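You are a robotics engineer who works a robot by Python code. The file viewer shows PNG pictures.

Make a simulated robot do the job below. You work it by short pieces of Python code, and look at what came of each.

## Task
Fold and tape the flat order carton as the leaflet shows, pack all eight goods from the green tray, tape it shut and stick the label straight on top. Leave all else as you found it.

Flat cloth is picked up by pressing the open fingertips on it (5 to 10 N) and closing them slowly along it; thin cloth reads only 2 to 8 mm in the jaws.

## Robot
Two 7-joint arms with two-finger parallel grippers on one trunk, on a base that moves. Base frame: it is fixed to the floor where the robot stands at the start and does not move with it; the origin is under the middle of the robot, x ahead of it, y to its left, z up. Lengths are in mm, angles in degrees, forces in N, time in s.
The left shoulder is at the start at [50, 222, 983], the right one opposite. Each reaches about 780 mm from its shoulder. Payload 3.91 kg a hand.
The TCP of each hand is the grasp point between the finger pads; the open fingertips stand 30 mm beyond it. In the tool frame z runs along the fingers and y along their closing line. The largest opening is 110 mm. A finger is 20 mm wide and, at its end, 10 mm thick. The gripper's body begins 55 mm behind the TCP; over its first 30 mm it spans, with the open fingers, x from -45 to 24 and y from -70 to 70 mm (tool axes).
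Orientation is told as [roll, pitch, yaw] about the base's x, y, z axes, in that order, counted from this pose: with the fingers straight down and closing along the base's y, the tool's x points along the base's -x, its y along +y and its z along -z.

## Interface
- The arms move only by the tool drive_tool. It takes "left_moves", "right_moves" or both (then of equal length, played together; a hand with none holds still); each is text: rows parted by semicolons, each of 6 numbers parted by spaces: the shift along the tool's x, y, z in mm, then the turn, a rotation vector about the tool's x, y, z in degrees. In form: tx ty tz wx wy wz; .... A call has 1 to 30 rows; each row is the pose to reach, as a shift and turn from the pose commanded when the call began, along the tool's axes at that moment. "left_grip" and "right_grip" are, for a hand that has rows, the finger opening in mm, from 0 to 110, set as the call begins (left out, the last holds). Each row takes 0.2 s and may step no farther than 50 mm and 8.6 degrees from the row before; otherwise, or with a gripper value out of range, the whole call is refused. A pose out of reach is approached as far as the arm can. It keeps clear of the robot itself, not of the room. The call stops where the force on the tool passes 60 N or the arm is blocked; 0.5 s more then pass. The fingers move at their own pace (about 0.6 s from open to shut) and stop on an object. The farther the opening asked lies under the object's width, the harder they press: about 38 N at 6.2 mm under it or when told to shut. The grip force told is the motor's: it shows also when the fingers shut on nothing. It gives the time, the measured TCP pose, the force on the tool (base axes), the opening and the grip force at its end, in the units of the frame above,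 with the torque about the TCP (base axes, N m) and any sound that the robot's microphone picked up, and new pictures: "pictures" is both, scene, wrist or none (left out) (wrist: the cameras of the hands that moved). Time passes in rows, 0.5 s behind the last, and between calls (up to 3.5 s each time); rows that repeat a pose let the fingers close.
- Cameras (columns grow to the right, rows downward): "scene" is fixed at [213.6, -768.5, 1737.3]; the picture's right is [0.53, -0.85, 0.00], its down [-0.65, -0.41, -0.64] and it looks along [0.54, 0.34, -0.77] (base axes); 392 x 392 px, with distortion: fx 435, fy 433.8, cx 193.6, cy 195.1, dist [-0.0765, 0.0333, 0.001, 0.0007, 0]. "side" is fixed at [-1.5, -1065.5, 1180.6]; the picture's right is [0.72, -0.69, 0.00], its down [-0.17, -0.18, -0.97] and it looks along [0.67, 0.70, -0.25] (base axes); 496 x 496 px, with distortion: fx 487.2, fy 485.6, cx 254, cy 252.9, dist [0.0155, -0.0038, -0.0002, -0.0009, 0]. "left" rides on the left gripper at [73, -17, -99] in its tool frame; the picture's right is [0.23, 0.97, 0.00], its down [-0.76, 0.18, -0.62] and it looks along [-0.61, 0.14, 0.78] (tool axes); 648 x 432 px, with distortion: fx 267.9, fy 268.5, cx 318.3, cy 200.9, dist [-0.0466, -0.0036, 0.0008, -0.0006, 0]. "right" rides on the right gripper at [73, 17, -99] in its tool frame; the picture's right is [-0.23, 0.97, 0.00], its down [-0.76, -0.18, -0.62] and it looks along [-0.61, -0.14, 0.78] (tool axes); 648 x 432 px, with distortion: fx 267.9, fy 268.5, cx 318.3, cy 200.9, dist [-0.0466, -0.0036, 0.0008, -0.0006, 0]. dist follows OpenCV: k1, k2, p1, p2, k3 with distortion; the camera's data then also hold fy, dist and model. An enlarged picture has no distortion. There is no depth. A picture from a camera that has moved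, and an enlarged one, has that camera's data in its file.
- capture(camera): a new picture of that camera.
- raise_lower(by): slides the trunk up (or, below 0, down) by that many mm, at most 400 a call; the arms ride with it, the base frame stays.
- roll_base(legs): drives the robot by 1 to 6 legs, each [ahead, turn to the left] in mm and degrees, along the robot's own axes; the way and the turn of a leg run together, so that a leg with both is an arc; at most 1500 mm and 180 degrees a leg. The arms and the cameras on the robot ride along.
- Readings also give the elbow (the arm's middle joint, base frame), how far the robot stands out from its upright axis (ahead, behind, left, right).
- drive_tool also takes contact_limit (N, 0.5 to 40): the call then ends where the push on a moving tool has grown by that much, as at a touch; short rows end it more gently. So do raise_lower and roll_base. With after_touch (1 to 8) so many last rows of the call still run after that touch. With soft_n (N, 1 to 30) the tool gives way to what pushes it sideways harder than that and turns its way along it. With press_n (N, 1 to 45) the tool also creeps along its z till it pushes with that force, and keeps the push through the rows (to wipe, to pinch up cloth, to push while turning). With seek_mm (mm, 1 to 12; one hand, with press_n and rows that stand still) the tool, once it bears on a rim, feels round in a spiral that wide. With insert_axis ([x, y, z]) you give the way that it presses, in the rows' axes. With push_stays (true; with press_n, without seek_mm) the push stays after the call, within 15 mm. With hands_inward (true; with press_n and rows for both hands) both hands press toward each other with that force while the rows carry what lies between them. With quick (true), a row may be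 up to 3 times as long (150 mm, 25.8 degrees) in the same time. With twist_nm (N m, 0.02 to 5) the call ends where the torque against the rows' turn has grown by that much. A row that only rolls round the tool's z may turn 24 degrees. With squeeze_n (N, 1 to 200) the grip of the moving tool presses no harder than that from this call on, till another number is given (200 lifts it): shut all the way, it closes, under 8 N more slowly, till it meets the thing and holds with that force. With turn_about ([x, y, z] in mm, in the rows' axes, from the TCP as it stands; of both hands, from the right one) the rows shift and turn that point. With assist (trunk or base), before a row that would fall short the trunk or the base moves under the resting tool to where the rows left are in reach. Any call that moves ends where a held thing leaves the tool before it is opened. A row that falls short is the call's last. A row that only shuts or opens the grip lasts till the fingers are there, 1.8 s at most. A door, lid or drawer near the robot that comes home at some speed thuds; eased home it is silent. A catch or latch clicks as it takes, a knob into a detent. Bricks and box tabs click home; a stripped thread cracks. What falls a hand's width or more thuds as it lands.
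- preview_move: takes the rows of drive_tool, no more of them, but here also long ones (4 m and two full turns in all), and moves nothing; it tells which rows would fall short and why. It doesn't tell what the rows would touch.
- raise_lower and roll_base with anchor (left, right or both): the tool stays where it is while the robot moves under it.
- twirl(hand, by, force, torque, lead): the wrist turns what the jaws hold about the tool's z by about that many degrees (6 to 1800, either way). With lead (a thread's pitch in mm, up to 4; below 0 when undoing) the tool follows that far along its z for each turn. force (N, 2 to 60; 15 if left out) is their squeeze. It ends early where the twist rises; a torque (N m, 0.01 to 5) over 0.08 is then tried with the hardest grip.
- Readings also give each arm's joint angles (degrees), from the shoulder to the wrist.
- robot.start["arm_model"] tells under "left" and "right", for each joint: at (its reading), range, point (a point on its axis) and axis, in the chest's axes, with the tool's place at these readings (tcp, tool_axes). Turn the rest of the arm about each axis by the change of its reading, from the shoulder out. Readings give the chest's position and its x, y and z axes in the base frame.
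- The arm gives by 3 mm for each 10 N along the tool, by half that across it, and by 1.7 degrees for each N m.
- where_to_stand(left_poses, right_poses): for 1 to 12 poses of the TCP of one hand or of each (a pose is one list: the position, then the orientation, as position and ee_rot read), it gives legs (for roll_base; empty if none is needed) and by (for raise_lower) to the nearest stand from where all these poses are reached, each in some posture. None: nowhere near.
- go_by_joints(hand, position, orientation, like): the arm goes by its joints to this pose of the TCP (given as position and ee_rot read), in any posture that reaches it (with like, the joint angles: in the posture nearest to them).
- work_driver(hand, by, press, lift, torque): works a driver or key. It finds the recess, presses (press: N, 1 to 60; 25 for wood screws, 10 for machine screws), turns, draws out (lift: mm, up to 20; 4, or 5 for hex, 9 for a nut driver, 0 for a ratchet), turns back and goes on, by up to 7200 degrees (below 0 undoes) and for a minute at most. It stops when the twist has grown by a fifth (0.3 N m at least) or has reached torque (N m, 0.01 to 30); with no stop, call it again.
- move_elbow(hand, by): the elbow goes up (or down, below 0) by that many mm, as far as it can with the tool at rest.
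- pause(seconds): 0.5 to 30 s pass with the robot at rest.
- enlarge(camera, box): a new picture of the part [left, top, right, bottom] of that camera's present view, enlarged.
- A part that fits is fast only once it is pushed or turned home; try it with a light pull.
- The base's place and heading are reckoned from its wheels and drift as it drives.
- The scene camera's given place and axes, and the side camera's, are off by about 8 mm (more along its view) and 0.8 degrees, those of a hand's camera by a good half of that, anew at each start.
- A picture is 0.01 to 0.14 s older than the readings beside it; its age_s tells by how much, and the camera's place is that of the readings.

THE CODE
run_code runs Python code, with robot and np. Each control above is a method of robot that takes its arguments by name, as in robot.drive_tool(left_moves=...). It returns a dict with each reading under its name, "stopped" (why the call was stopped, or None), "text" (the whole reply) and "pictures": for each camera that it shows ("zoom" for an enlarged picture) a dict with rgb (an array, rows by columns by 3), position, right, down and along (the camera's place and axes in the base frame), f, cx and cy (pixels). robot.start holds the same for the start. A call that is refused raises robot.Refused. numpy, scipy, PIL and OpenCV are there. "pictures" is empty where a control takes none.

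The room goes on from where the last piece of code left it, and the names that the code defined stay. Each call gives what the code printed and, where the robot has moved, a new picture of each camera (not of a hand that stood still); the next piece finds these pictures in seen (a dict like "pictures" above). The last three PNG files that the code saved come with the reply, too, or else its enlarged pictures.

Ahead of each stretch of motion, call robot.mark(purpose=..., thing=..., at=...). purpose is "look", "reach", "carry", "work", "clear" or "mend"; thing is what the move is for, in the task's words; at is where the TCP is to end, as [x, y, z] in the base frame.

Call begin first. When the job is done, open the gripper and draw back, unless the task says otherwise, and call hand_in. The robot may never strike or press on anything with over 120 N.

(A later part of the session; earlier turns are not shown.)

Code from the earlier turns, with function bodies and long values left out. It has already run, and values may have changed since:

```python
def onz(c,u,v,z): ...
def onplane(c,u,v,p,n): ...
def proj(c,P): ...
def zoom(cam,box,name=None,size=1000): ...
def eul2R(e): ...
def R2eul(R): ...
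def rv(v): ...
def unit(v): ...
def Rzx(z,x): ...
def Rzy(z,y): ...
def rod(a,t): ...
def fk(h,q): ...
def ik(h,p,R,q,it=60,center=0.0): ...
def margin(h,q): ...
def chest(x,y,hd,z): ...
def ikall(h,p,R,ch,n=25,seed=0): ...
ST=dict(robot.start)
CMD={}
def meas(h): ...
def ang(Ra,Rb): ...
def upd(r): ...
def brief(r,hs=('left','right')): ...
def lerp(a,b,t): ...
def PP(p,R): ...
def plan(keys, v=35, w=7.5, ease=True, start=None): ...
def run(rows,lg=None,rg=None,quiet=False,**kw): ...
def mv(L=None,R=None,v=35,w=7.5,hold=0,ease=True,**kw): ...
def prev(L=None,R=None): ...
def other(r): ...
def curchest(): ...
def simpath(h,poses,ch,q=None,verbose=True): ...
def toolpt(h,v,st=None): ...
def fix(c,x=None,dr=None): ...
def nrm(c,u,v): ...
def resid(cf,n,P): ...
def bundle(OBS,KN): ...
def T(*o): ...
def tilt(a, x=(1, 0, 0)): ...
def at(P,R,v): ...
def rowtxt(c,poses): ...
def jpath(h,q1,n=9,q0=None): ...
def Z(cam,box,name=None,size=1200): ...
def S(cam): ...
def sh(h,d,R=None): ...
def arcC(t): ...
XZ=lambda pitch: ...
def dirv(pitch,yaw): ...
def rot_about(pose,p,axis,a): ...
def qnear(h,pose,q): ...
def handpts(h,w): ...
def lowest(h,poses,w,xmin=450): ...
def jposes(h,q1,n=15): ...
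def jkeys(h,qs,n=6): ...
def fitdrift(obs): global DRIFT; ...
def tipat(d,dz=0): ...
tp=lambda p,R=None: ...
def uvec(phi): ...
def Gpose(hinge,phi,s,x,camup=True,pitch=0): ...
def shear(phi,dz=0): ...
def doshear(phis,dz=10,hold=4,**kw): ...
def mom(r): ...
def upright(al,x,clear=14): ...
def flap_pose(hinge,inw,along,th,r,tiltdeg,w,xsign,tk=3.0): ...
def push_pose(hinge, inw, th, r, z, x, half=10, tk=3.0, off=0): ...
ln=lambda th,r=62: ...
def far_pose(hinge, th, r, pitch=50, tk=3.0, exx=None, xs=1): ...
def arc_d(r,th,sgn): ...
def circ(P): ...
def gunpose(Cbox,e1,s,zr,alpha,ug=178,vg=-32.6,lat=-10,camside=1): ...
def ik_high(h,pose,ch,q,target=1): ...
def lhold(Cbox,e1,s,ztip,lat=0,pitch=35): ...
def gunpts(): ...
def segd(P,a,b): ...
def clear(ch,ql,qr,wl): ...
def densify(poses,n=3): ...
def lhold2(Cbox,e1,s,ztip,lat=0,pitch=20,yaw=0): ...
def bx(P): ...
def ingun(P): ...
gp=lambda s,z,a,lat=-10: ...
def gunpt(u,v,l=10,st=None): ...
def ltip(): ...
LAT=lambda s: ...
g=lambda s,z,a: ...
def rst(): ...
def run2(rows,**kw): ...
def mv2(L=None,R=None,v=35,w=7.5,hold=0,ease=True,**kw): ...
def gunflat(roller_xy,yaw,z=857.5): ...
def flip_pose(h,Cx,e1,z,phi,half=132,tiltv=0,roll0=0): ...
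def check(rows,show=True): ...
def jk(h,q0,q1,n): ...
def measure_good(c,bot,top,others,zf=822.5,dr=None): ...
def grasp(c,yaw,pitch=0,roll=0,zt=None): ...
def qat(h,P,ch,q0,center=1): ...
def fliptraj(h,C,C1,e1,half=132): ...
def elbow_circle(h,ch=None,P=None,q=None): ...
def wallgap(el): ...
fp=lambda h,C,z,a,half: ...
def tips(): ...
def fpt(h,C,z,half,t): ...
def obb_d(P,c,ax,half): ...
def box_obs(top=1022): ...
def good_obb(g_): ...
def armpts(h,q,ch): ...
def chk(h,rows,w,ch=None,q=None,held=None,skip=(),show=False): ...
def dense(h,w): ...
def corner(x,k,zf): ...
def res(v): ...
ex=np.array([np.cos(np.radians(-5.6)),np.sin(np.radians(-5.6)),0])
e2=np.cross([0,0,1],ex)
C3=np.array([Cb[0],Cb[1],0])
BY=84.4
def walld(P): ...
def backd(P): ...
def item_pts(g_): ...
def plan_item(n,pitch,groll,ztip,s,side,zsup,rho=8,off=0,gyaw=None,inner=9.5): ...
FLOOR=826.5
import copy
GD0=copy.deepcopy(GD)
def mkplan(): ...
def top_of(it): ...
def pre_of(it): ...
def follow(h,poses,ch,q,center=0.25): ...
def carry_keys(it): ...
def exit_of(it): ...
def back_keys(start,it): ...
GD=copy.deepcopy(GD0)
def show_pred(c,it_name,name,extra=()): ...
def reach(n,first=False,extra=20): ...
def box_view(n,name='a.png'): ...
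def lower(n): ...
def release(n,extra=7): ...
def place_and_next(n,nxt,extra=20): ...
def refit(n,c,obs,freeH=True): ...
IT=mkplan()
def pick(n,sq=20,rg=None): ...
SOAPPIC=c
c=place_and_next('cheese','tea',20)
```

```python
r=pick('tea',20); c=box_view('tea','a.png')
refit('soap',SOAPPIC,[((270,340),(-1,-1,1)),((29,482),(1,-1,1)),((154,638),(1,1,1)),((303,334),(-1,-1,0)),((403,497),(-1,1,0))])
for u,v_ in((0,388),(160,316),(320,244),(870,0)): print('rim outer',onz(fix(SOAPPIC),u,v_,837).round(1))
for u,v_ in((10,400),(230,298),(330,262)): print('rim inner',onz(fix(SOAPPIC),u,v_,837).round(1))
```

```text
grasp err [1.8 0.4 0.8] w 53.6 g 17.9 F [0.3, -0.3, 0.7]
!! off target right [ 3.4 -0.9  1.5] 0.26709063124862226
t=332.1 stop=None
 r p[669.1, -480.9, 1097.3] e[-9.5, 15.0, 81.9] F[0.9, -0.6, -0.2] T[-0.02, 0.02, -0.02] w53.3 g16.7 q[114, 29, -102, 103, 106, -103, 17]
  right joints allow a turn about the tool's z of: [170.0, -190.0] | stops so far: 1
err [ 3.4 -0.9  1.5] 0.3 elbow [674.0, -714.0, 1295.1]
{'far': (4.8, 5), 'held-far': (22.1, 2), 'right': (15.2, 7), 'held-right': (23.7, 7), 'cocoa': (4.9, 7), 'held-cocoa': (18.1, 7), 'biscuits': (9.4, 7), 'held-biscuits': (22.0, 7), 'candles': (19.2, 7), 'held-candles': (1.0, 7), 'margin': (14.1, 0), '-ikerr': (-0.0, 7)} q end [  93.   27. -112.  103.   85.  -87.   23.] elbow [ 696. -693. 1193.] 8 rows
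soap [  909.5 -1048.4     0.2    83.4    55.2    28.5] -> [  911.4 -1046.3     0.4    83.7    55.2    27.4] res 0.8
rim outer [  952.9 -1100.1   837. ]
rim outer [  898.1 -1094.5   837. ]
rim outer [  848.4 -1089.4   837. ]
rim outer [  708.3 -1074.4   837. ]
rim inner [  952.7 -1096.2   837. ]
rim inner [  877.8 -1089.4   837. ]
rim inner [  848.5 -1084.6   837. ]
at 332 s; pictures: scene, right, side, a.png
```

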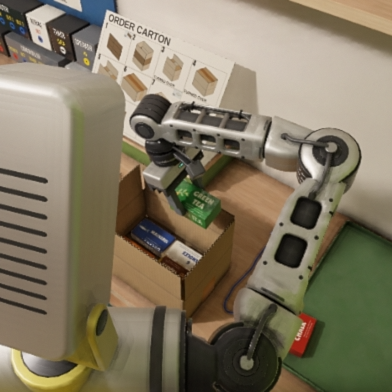

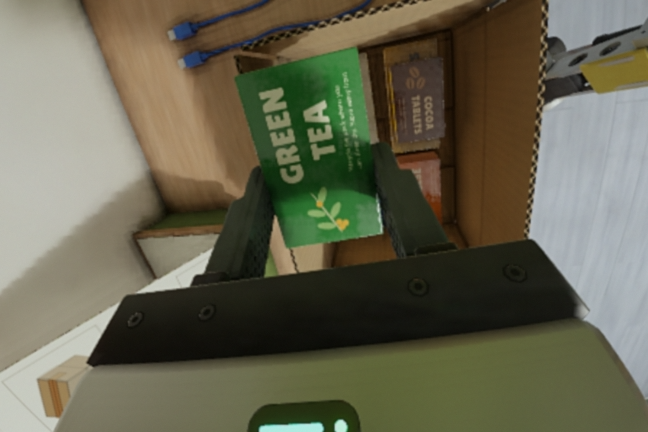

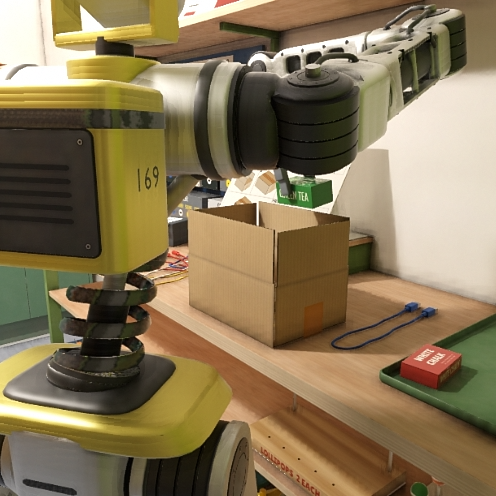

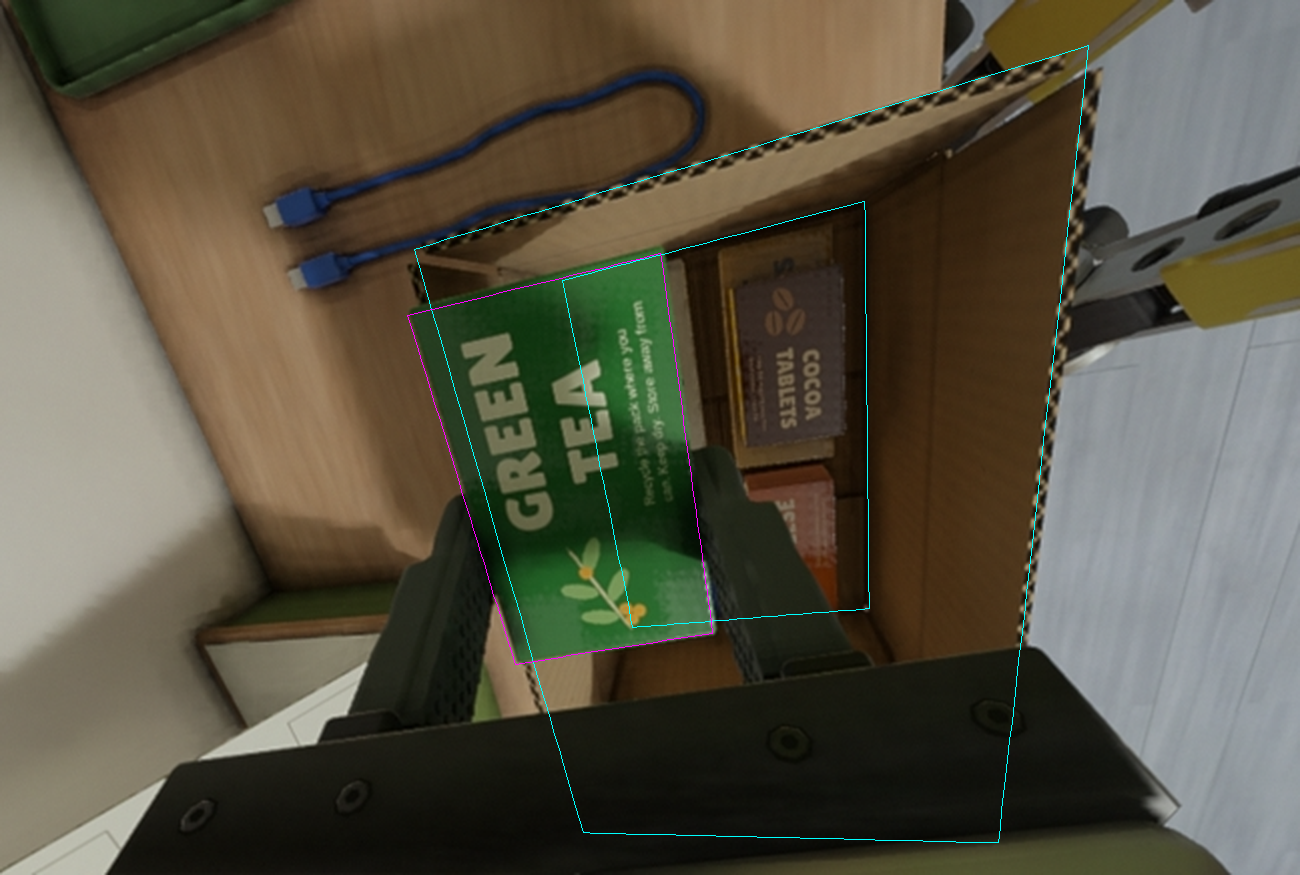

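```python
IT['soap']=plan_item('soap',18,0,838,66,1,FLOOR+GD0['mackerel']['H'],9,0,inner=10.5)
c=place_and_next('tea','soap',11)
```

```text
err [-0.9  2.3 -0.4] F [ 0.3 -0.5 -0.7] elbow [697.0, -690.1, 1209.3]
t=335.1 stop=stopped in row 3 (right hand): the force on the tool changed by as much as was asked; the commanded pose now lies on the row's line, as far along as the tool got
 r p[664.9, -477.7, 911.1] e[-9.1, 14.6, 81.9] F[0.2, 0.3, 1.1] T[-0.05, 0.03, 0.02] w53.3 g16.7 q[95, 26, -114, 103, 87, -84, 24]
  right joints allow a turn about the tool's z of: [150.0, -190.0] | stops so far: 1 | stopped in row 3 (right hand): the force on the tool changed by as much as was asked; the commanded pose now lies on the row's line, as far along as the tool got
at [-0.8  2.3  1.4]
released 61.4 [0.2, -0.5, -0.1] None []
!! off target right [-1.  -1.5  3. ] 0.35116675633304445
t=341.1 stop=None
 r p[901.1, -1047.9, 931.5] e[-0.3, -18.0, 0.7] F[0.5, 0.2, 0.2] T[0.01, 0.0, 0.01] w66.5 g0.0 q[95, 87, -116, 46, 110, -58, -15]
  right joints allow a turn about the tool's z of: [180.0, -150.0] | stops so far: 1
err [-1.  -1.5  3. ] 0.4 elbow [576.4, -965.8, 1180.7]
at 341 s; pictures: scene, right, side, b.png, a.png
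```

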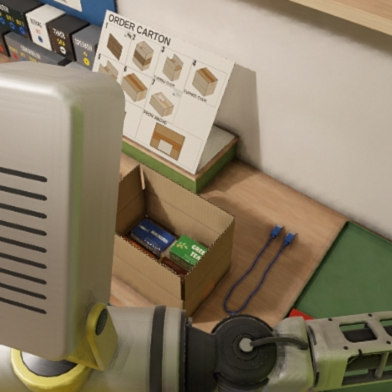

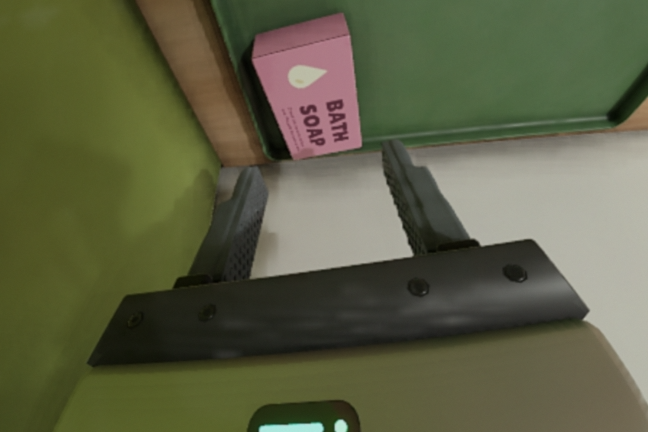

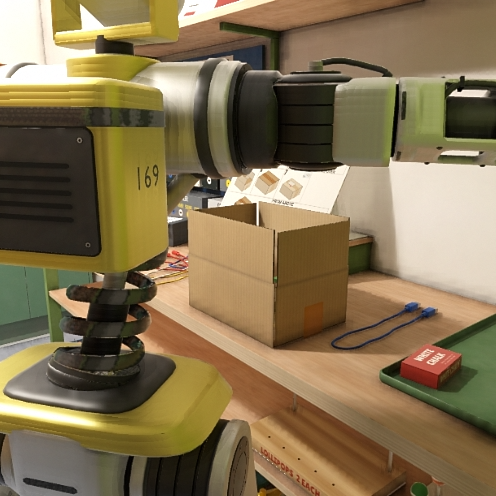

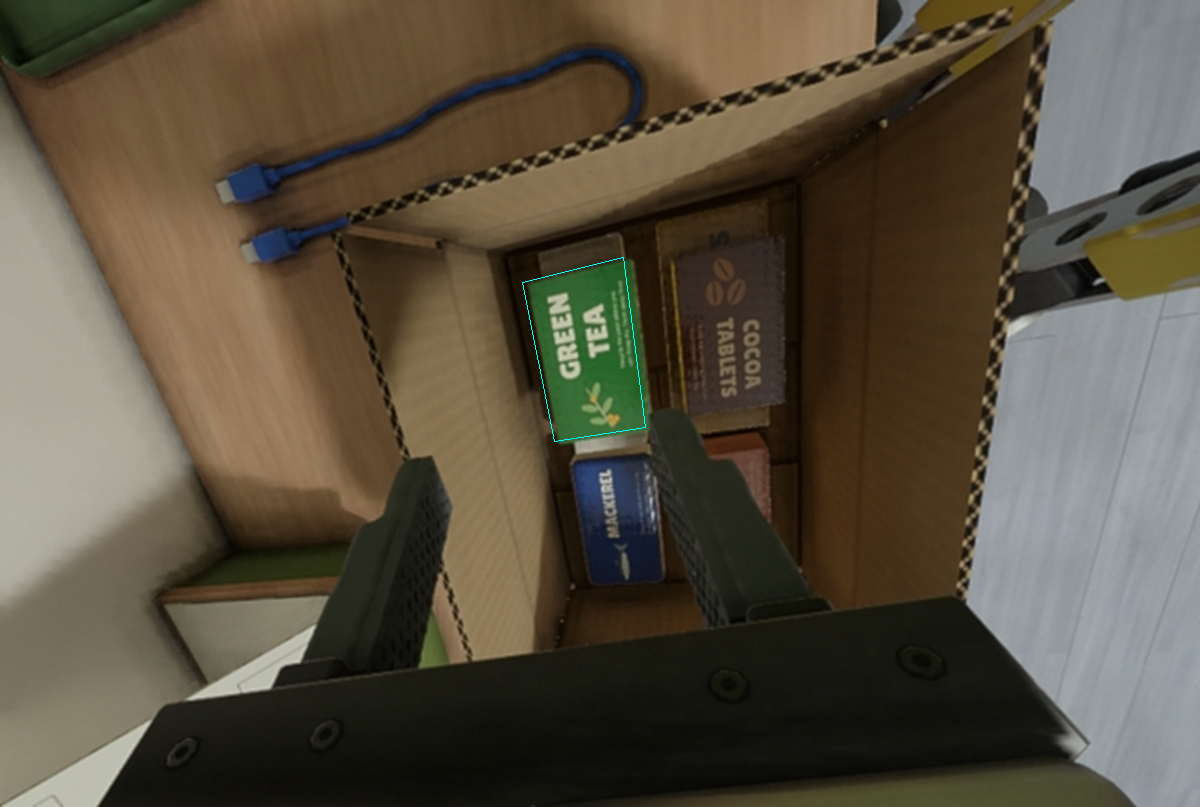

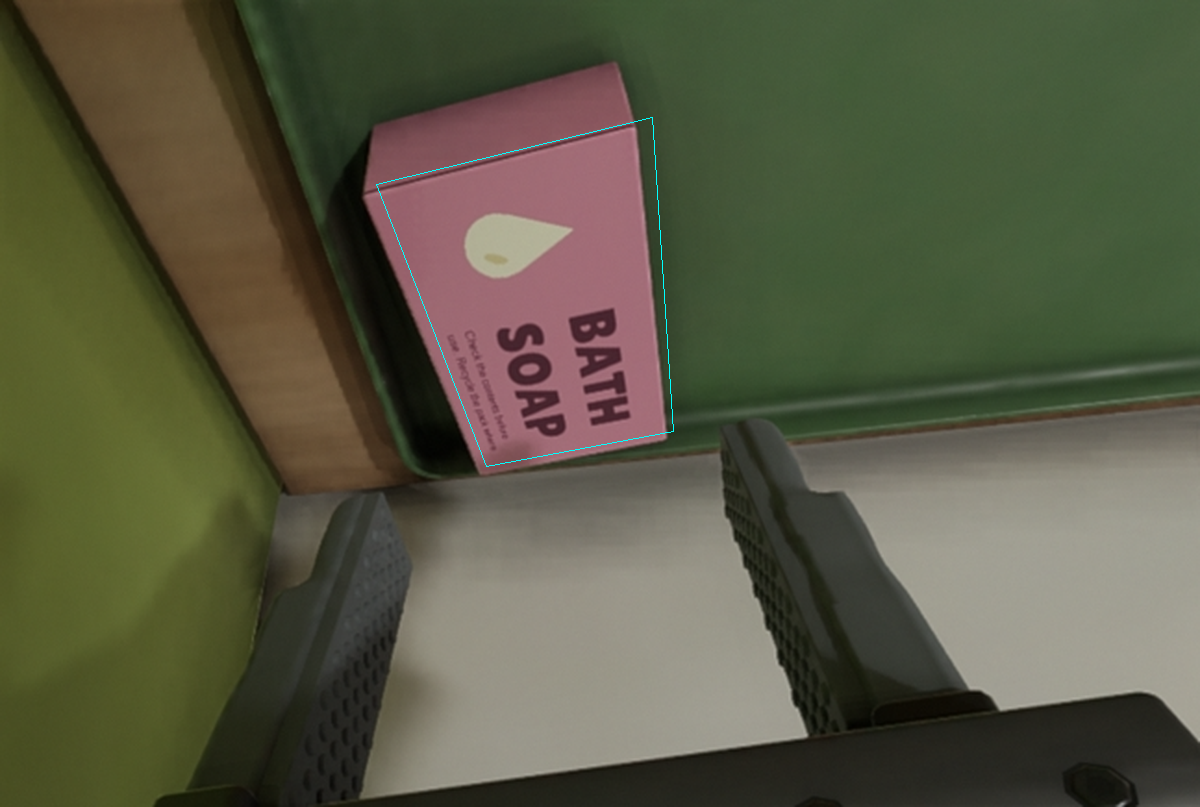

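```python
import inspect
refit('soap',c,[((362,196),(-1,-1,1)),((635,126),(-1,1,1)),((667,439),(1,1,1)),((480,475),(1,-1,1)),((373,127),(-1,-1,0)),((616,62),(-1,1,0))])
IT['soap']=plan_item('soap',18,0,838,66,1,FLOOR+GD0['mackerel']['H'],9,0,inner=10.5)
print(IT['soap']['G'][0],IT['soap']['P'][0],meas('right')[0])
c=Z('right',[150,0,520,280],None,1200); show_pred(c,'soap','a.png')
F=chk('right',[lerp(meas('right'),IT['soap']['G'],t) for t in np.linspace(0,1,6)],66.5,skip=('soap',))
```

```text
soap [  911.4 -1046.3     0.4    83.7    55.2    27.4] -> [  912.4 -1049.2     1.2    84.5    55.1    28.6] res 0.6
[  903.1 -1049.4   866.5] [ 675.4 -379.5  898.9] [  901.1 -1047.9   931.5]
{'wall': (24.1, 5), '-ikerr': (-0.0, 5)} q end [ 58.  80. -90.  37. 121. -51. -24.] elbow [ 595. -948. 1151.] 6 rows
at 341 s; pictures: a.png
```

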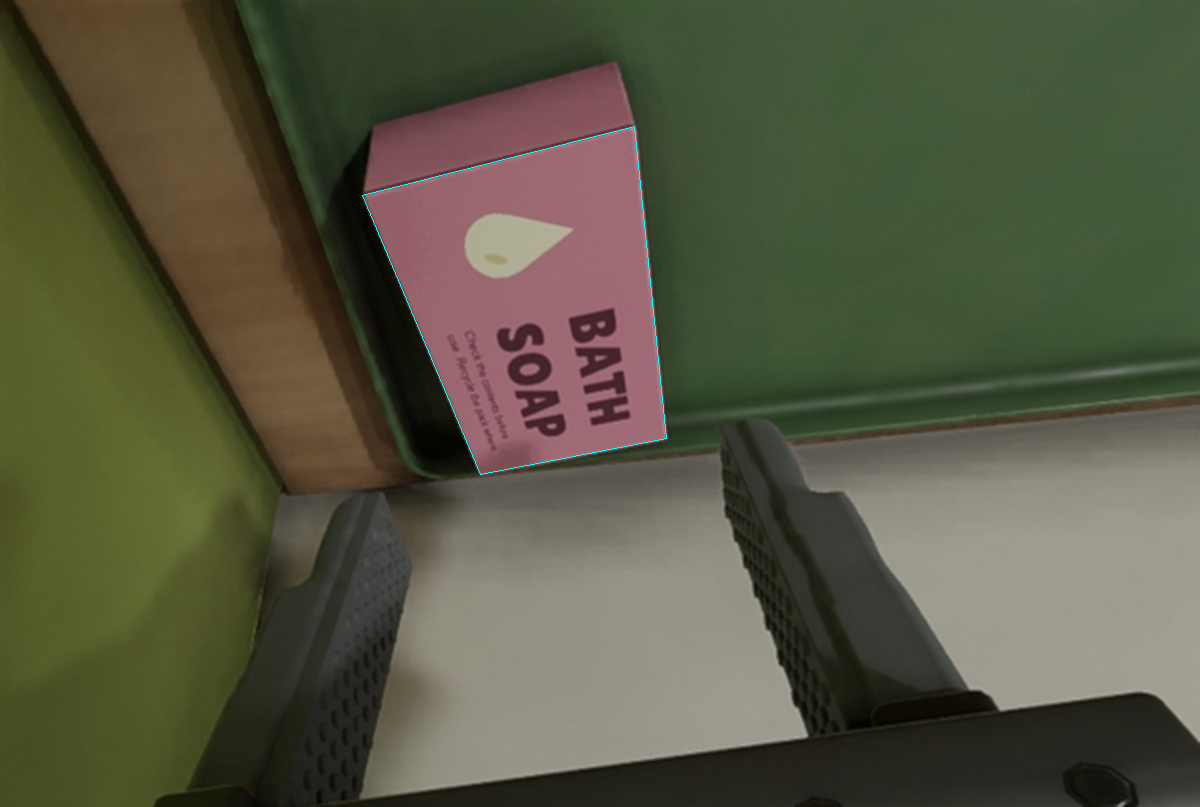

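```python
cc=fix(c)
for uv in [(240,5),(275,125),(305,215),(340,300),(385,405),(405,455),(330,210),(355,270),(378,345),(400,405)]:
    print(uv,onz(cc,uv,837).round(1) if True else '', onz(cc,uv,833).round(1))
c2=Z('right',[215,30,335,180],'b.png',1000)
```

```text
Traceback (most recent call last):
  File "code166", line 3, in <module>
    print(uv,onz(cc,uv,837).round(1) if True else '', onz(cc,uv,833).round(1))
             ~~~^^^^^^^^^^^
TypeError: onz() missing 1 required positional argument: 'z'
at 341 s; pictures: none, as the robot has not moved
```

```python
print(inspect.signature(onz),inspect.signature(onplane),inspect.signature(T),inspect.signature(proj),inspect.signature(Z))
for uv in [(240,5),(275,125),(305,215),(340,300),(385,405),(405,455),(330,210),(355,270),(378,345),(400,405)]:
    print(uv,onz(cc,*uv,837).round(1), onz(cc,*uv,833).round(1))
c2=Z('right',[215,30,335,180],'b.png',1000)
```

```text
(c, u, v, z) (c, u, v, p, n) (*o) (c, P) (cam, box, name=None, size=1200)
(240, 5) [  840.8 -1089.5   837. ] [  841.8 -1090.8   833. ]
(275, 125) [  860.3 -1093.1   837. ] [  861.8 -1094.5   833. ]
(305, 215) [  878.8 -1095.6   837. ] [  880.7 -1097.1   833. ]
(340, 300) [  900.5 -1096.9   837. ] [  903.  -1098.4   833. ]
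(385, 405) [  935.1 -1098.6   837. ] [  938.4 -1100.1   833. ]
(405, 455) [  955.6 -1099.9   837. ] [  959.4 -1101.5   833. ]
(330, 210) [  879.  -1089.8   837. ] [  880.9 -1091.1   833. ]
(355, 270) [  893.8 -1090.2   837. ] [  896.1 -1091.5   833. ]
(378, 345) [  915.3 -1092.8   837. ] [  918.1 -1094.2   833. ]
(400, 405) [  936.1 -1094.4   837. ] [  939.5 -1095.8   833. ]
at 341 s; pictures: b.png
```

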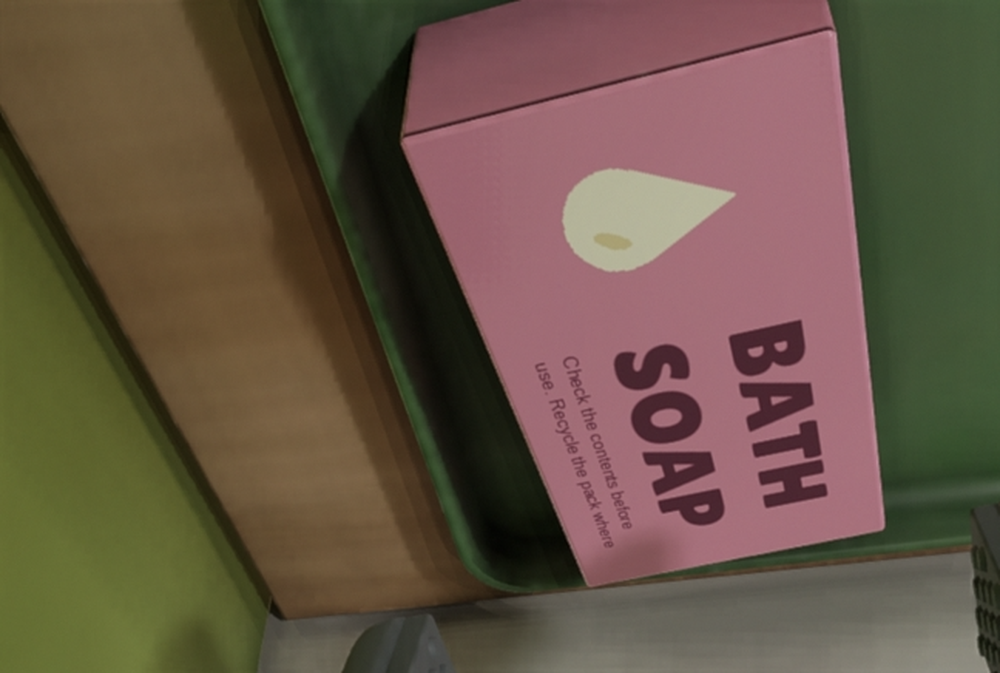

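```python
IT['soap']=plan_item('soap',18,0,839,66,1,FLOOR+GD0['mackerel']['H'],9,0,inner=10.5)
it=IT['soap']; it['G']=(it['G'][0]+[0,0.8,0],it['G'][1])
robot.mark(purpose='reach',thing='bath soap',at=it['G'][0].round().tolist())
r=pick('soap',20)
c=box_view('soap','a.png')
```

```text
grasp err [ 1.5  0.4 -0.6] w 54.3 g 19.5 F [-0.3, -0.2, -0.5]
!! off target right [3.6 1.3 1.3] 0.34298241471169705
t=348.1 stop=None
 r p[678.8, -378.2, 1091.8] e[-9.7, -17.6, 87.2] F[0.1, -0.9, -1.0] T[-0.01, -0.01, 0.01] w54.7 g18.5 q[105, 31, -92, 104, 89, -78, 19]
  right joints allow a turn about the tool's z of: [150.0, -190.0] | stops so far: 1
err [3.6 1.3 1.3] 0.3 elbow [688.5, -719.2, 1254.3]
{'far': (4.8, 5), 'held-far': (22.9, 7), 'held-left': (20.3, 7), 'mackerel': (12.7, 7), 'held-mackerel': (-0.0, 7), 'cheese': (8.7, 7), 'held-cheese': (23.5, 7), 'held-candles': (19.3, 7), '-ikerr': (-0.0, 7)} q end [ 79.  31. -97. 104.  62. -67.  23.] elbow [ 693. -714. 1133.] 8 rows
at 348 s; pictures: scene, right, side, a.png
```

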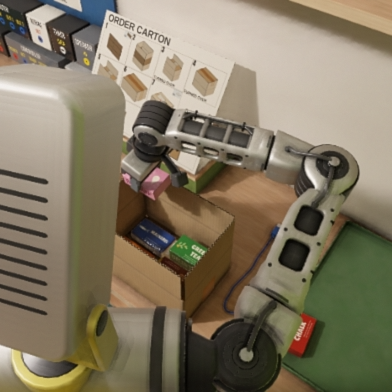

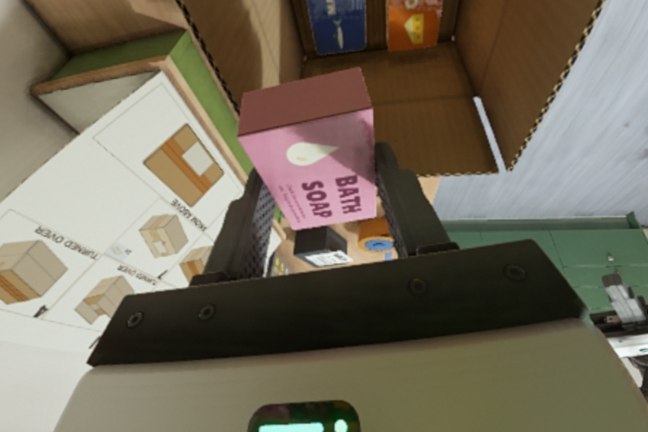

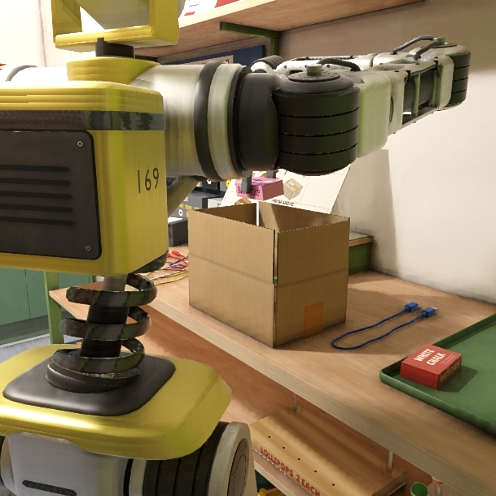

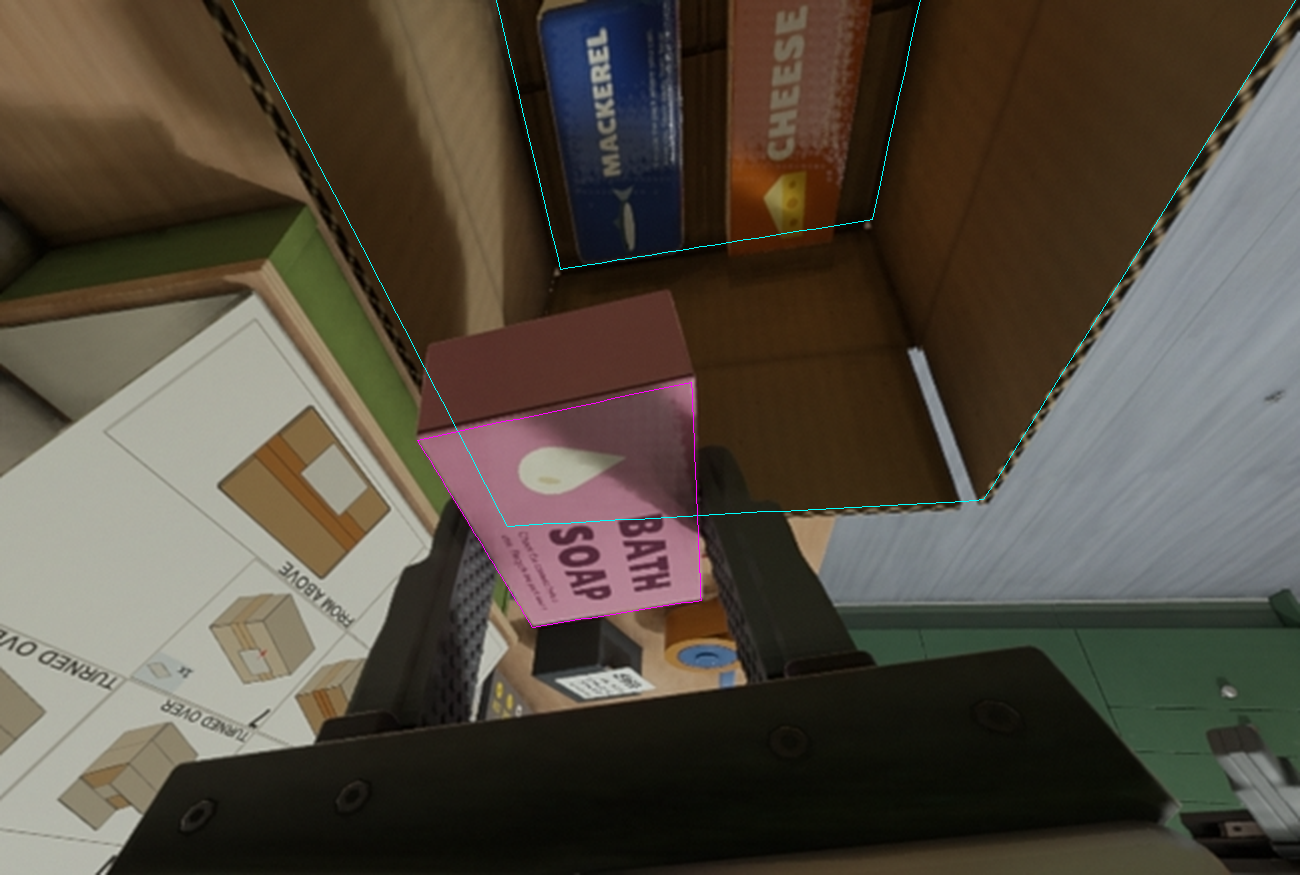

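```python
def plan_chalk(s=53,lat=-34,zt=831):
    g_=GD['chalk']; G=grasp(g_['c'][:2],g_['yaw']+90,0,0,zt)
    Ri=rv([0,0,g_['yaw']]); ci=g_['c']-[0,0,g_['H']/2]; Rt=G[1].T@Ri; pt=G[1].T@(ci-G[0])
    zs=GD['cheese']['c'][2]; cp=C3+e2*s+ex*lat+[0,0,zs+g_['H']/2]; Rtool=rv([0,0,BY])@Rt.T
    return dict(n='chalk',G=G,P=(cp-Rtool@pt,Rtool),held=item_pts(g_)@Rt.T+pt,final=dict(g_,c=cp+[0,0,g_['H']/2],yaw=BY),W=g_['L'])
IT['chalk']=it=plan_chalk()
GDs=copy.deepcopy(GD); GD['soap']=IT['soap']['final']
st=exit_of(IT['soap'])
def path(keys,n=6):
    out=[]
    for a,b in zip(keys[:-1],keys[1:]): out+=[lerp(a,b,t) for t in np.linspace(0,1,n+1)[1:]]
    return out
ks=[st,(np.array([690,-600,1070.]),lerp(st,pre_of(it),0.5)[1]),(it['G'][0]+[5,20,150],it['G'][1]),pre_of(it),it['G']]
F=chk('right',path(ks),106,skip=('chalk',))
a=(it['G'][0]+[0,0,60],it['G'][1]); Tp=top_of(it)
ks2=[it['G'],a,(it['G'][0]+[10,40,190],lerp(a,Tp,0.25)[1]),(np.array([640,-600,Tp[0][2]]),lerp(a,Tp,0.6)[1]),Tp,it['P']]
F2=chk('right',path(ks2),93,q=F[-1][0],held=it['held'],skip=('chalk',),show=True)
F3=chk('right',path([it['P'],exit_of(it)]),98,q=F2[-1][0],skip=('chalk',))
GD.update(GDs)
```

```text
{'far': (29.2, 1), 'right': (11.9, 4), 'arm-wall': (29.2, 14), 'margin': (6.1, 13), '-ikerr': (-0.0, 23)} q end [ 49. 100. -86. 131.  69. -59. -25.] elbow [ 529. -994. 1207.] 24 rows
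0 [ 640. -778.  871.] [ 49. 101. -84. 132.  71. -60. -25.] [ 525. -996. 1212.]
1 [ 640. -778.  881.] [ 48. 102. -81. 133.  73. -61. -26.] [ 521. -997. 1217.]
2 [ 640. -778.  891.] [ 48. 103. -79. 134.  74. -62. -27.] [ 517. -998. 1222.]
3 [ 640. -778.  901.] [ 48. 104. -77. 134.  76. -63. -27.] [ 513. -999. 1227.]
4 [ 640. -778.  911.] [ 48. 106. -75. 135.  78. -64. -28.] [  509. -1000.  1231.]
5 [ 640. -778.  921.] [ 48. 107. -73. 136.  80. -65. -29.] [  505. -1001.  1236.]
6 [ 642. -772.  943.] [ 49. 107. -69. 137.  84. -69. -32.] [  503. -1001.  1238.]
7 [ 644. -765.  964.] [ 50. 107. -64. 138.  88. -73. -35.] [  502. -1002.  1239.]
8 [ 645. -758.  986.] [ 51. 107. -59. 138.  92. -77. -38.] [  503. -1001.  1238.]
9 [ 647. -752. 1008.] [ 52. 106. -54. 138.  96. -82. -41.] [  506. -1000.  1237.]
10 [ 649. -745. 1029.] [ 52. 104. -48. 137.  99. -87. -43.] [ 512. -999. 1233.]
11 [ 650. -738. 1051.] [ 52. 102. -42. 136. 103. -92. -45.] [ 520. -996. 1228.]
12 [ 649. -715. 1056.] [ 50.  95. -37. 136. 102. -97. -44.] [ 550. -983. 1206.]
13 [ 647. -692. 1061.] [  53.   85.  -36.  136.  101. -104.  -42.] [ 580. -963. 1178.]
14 [ 645. -669. 1066.] [  60.   78.  -40.  135.  100. -109.  -41.] [ 607. -939. 1161.]
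15 [ 643. -646. 1070.] [  68.   72.  -48.  134.  100. -110.  -41.] [ 628. -916. 1159.]
16 [ 642. -623. 1075.] [  76.   67.  -56.  132.  101. -109.  -42.] [ 646. -894. 1166.]
17 [ 640. -600. 1080.] [  84.   63.  -63.  130.  102. -108.  -43.] [ 659. -873. 1178.]
18 [ 635. -563. 1080.] [  90.   56.  -71.  127.  101. -105.  -44.] [ 676. -838. 1192.]
19 [ 630. -526. 1080.] [  95.   48.  -78.  122.  101. -102.  -47.] [ 687. -802. 1208.]
20 [ 625. -488. 1080.] [ 99.  41. -83. 117. 102. -98. -50.] [ 693. -765. 1224.]
21 [ 620. -451. 1080.] [101.  34. -86. 112. 102. -96. -55.] [ 693. -729. 1237.]
22 [ 615. -414. 1080.] [103.  27. -89. 105. 103. -94. -60.] [ 690. -692. 1247.]
23 [ 610. -377. 1080.] [104.  19. -90.  97. 103. -92. -66.] [ 682. -656. 1254.]
24 [ 610. -377. 1050.] [102.  20. -93.  99. 101. -89. -66.] [ 684. -656. 1242.]
25 [ 610. -377. 1020.] [ 99.  20. -96. 100.  98. -86. -65.] [ 686. -655. 1229.]
26 [ 610. -377.  990.] [ 96.  19. -98. 100.  94. -83. -65.] [ 688. -653. 1213.]
27 [ 610. -377.  960.] [  92.   19. -100.   99.   91.  -81.  -65.] [ 688. -651. 1195.]
28 [ 610. -377.  930.] [  89.   19. -101.   98.   87.  -79.  -65.] [ 688. -649. 1176.]
29 [ 610. -377.  900.] [  85.   18. -102.   97.   83.  -77.  -65.] [ 686. -648. 1156.]
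{'far': (24.8, 29), 'near': (8.8, 27), 'held-near': (26.3, 24), 'left': (13.0, 29), 'right': (24.3, 16), 'held-right': (16.4, 16), 'held-mackerel': (17.2, 29), 'held-soap': (17.0, 29), 'cocoa': (12.4, 29), 'cheese': (8.2, 29), 'held-cheese': (0.0, 29), 'biscuits': (4.3, 29), 'held-biscuits': (9.6, 29), 'held-candles': (20.8, 29), 'margin': (5.0, 15), '-ikerr': (-0.0, 29)} q end [  85.   18. -102.   97.   83.  -77.  -65.] elbow [ 686. -648. 1156.] 30 rows
{'far': (24.9, 0), 'near': (8.8, 0), 'left': (10.5, 2), 'cocoa': (14.7, 0), 'margin': (23.7, 5), '-ikerr': (-0.0, 5)} q end [104.  19. -92.  97. 104. -91. -66.] elbow [ 681. -657. 1257.] 6 rows
at 348 s; pictures: none, as the robot has not moved
```

```python
n='soap'
r=lower(n); d=meas('right')[0]-IT[n]['P'][0]
if not(r['stopped'] and 'changed' in r['stopped'] and abs(d[2])<4.5):
    print('!! look first'); box_view(n,'a.png')
else:
    r=release(n)
    if not r['stopped']:
        it=IT['chalk']; st=CMD['right']
        ks=[(np.array([690,-590,1082.]),lerp(st,pre_of(it),0.45)[1]),(it['G'][0]+[8,25,165],lerp(st,pre_of(it),0.9)[1]),pre_of(it)]
        robot.mark(purpose='reach',thing='white chalk',at=it['G'][0].round().tolist())
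        r=mv(R=ks,v=44,w=8,rg=106); print('err',(meas('right')[0]-ks[-1][0]).round(1),round(ang(meas('right')[1],ks[-1][1]),1),'elbow',ST['right_elbow'])
        c=Z('right',[130,0,540,280],None,1200); show_pred(c,'chalk','a.png')
```

```text
err [-1.4 -1.  -0.8] F [ 0.4 -0.6 -0.4] elbow [696.0, -709.6, 1165.1]
t=351.4 stop=stopped in row 3 (right hand): the force on the tool changed by as much as was asked; the commanded pose now lies on the row's line, as far along as the tool got
 r p[674.4, -378.8, 902.9] e[-9.4, -18.1, 87.3] F[0.1, 0.2, 0.8] T[0.02, 0.03, -0.01] w54.7 g18.6 q[86, 30, -105, 104, 66, -61, 26]
  right joints allow a turn about the tool's z of: [200.0, -210.0] | stops so far: 1 | stopped in row 3 (right hand): the force on the tool changed by as much as was asked; the commanded pose now lies on the row's line, as far along as the tool got
at [-0.8  0.7  3. ]
released 63.3 [0.3, 1.3, -0.2] None []
t=356.8 stop=None
 r p[640.7, -779.0, 921.5] e[0.1, 0.3, 91.3] F[0.3, 0.5, 0.9] T[-0.01, -0.02, 0.03] w106.1 g0.0 q[95, 108, -112, 136, 76, -80, -31]
  right joints allow a turn about the tool's z of: [200.0, -140.0] | stops so far: 1
err [ 0.2 -0.7 -1.5] 0.4 elbow [480.6, -1010.9, 1169.2]
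at 357 s; pictures: scene, right, side, b.png, a.png
```

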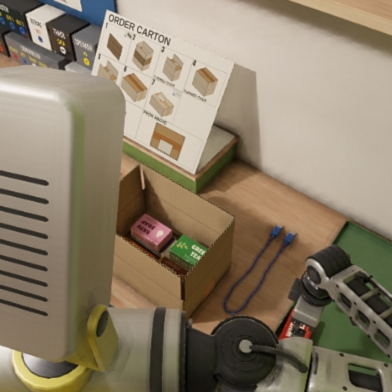

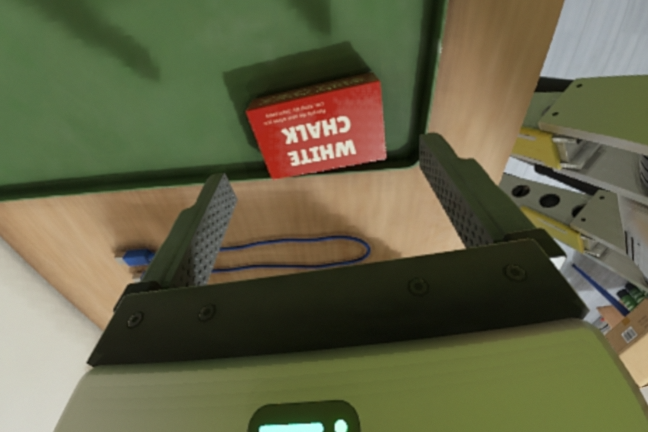

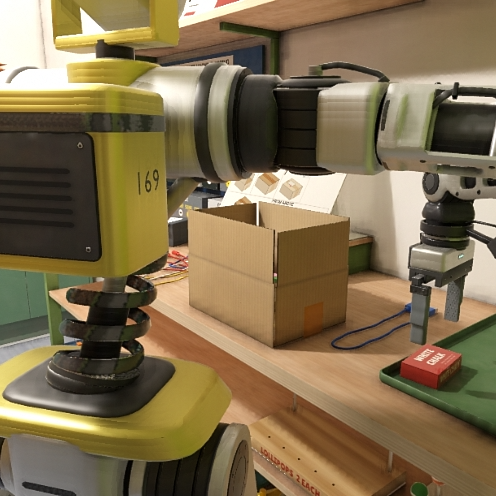

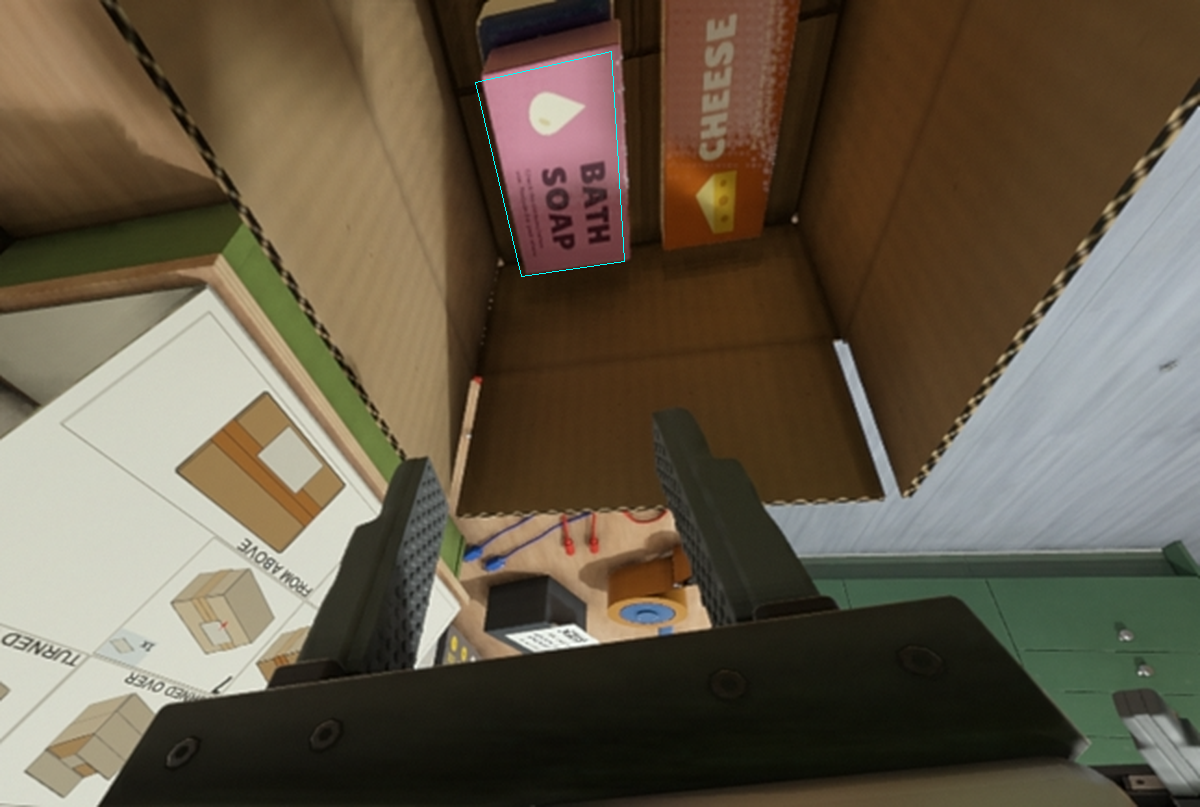

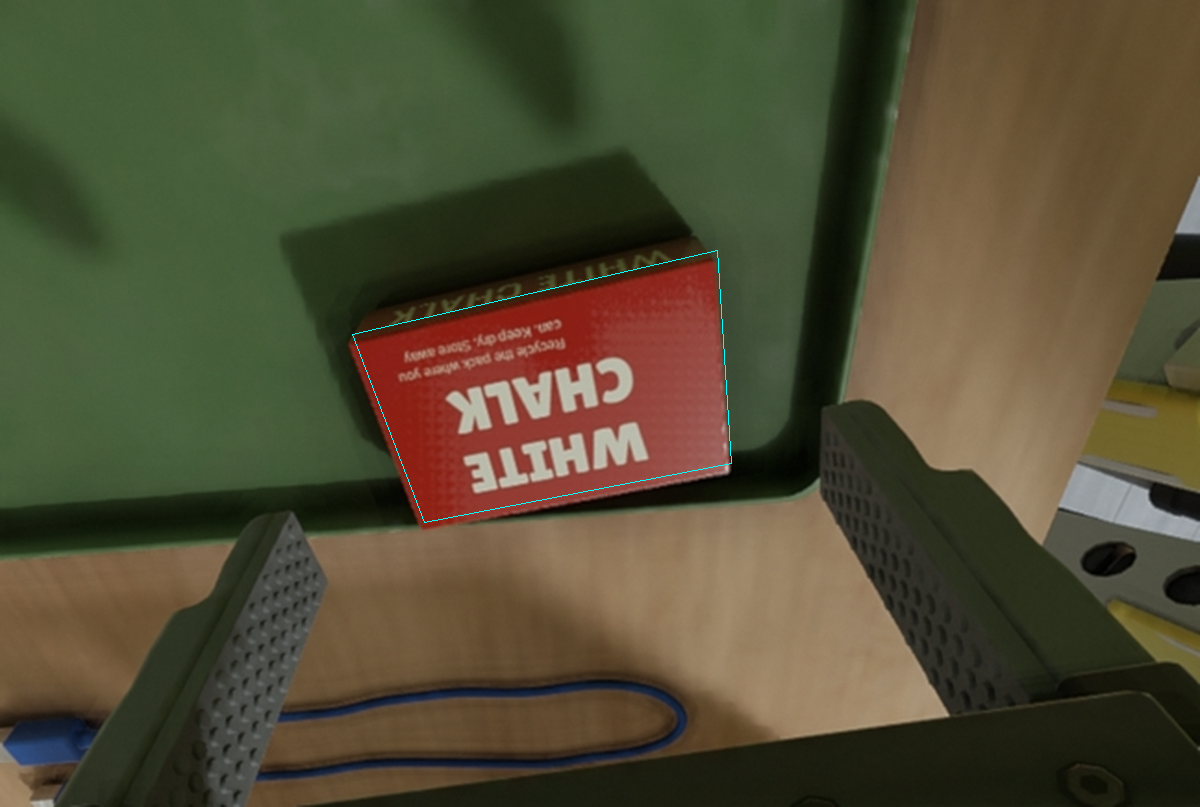

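```python
cc=fix(c)
for uv,z in [((812,300),823),((862,300),837),((850,300),837),((800,400),823),((845,400),837),((820,200),823),((880,200),837)]: print(uv,onz(cc,*uv,z).round(1))
refit('chalk',c,[((349,343),(1,-1,1)),((717,257),(-1,-1,1)),((731,472),(-1,1,1)),((421,528),(1,1,1)),((694,236),(-1,-1,0))])
IT['chalk']=it=plan_chalk(); print(it['G'][0],it['P'][0])
```

```text
(812, 300) [ 569.6 -783.9  823. ]
(862, 300) [ 561.7 -786.5  837. ]
(850, 300) [ 564.6 -787.1  837. ]
(800, 400) [ 571.9 -755.9  823. ]
(845, 400) [ 564.1 -760.6  837. ]
(820, 200) [ 568.5 -807.7  823. ]
(880, 200) [ 559.4 -808.5  837. ]
chalk [ 640.5 -778.3    1.6   87.1   55.    22.6] -> [ 641.5 -776.7    1.5   87.6   55.1   23.3] res 0.8
[ 641.5 -776.7  861. ] [ 610.5 -376.9  899.5]
at 357 s; pictures: none, as the robot has not moved
```

```python
_ck=carry_keys
def carry_keys(it):
    a=(it['G'][0]+[0,0,60],it['G'][1]); Tp=top_of(it)
    return [a,(it['G'][0]+[14,35,195],lerp(a,Tp,0.25)[1]),(np.array([655,-600,Tp[0][2]+2]),lerp(a,Tp,0.6)[1]),Tp]
robot.mark(purpose='reach',thing='white chalk',at=it['G'][0].round().tolist())
r=pick('chalk',20)
c=Z('right',[20,0,640,330],None,1300)
c=box_view('chalk','a.png')
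```

```text
grasp err [-3.   0.3  1.1] w 86.7 g 14.8 F [0.2, -0.6, 1.3]
t=363.2 stop=None
 r p[608.8, -375.3, 1081.5] e[-0.1, 0.2, 174.7] F[1.2, -1.1, -0.2] T[0.02, -0.02, 0.01] w86.2 g17.8 q[104, 19, -89, 97, 103, -93, -66]
  right joints allow a turn about the tool's z of: [270.0, -100.0] | stops so far: 1
err [-1.7  1.6  1.3] 0.4 elbow [680.2, -653.1, 1245.6]
{'far': (24.8, 7), 'near': (8.8, 5), 'held-near': (26.2, 1), 'left': (12.7, 3), 'held-mackerel': (17.1, 7), 'held-soap': (16.9, 7), 'cocoa': (12.1, 7), 'held-cocoa': (29.8, 6), 'cheese': (8.2, 7), 'held-cheese': (0.0, 7), 'biscuits': (4.3, 7), 'held-biscuits': (9.4, 7), 'held-candles': (20.7, 7), 'margin': (22.7, 0), '-ikerr': (-0.0, 7)} q end [  86.   18. -102.   97.   84.  -78.  -65.] elbow [ 686. -648. 1154.] 8 rows
at 363 s; pictures: scene, right, side, a.png
```

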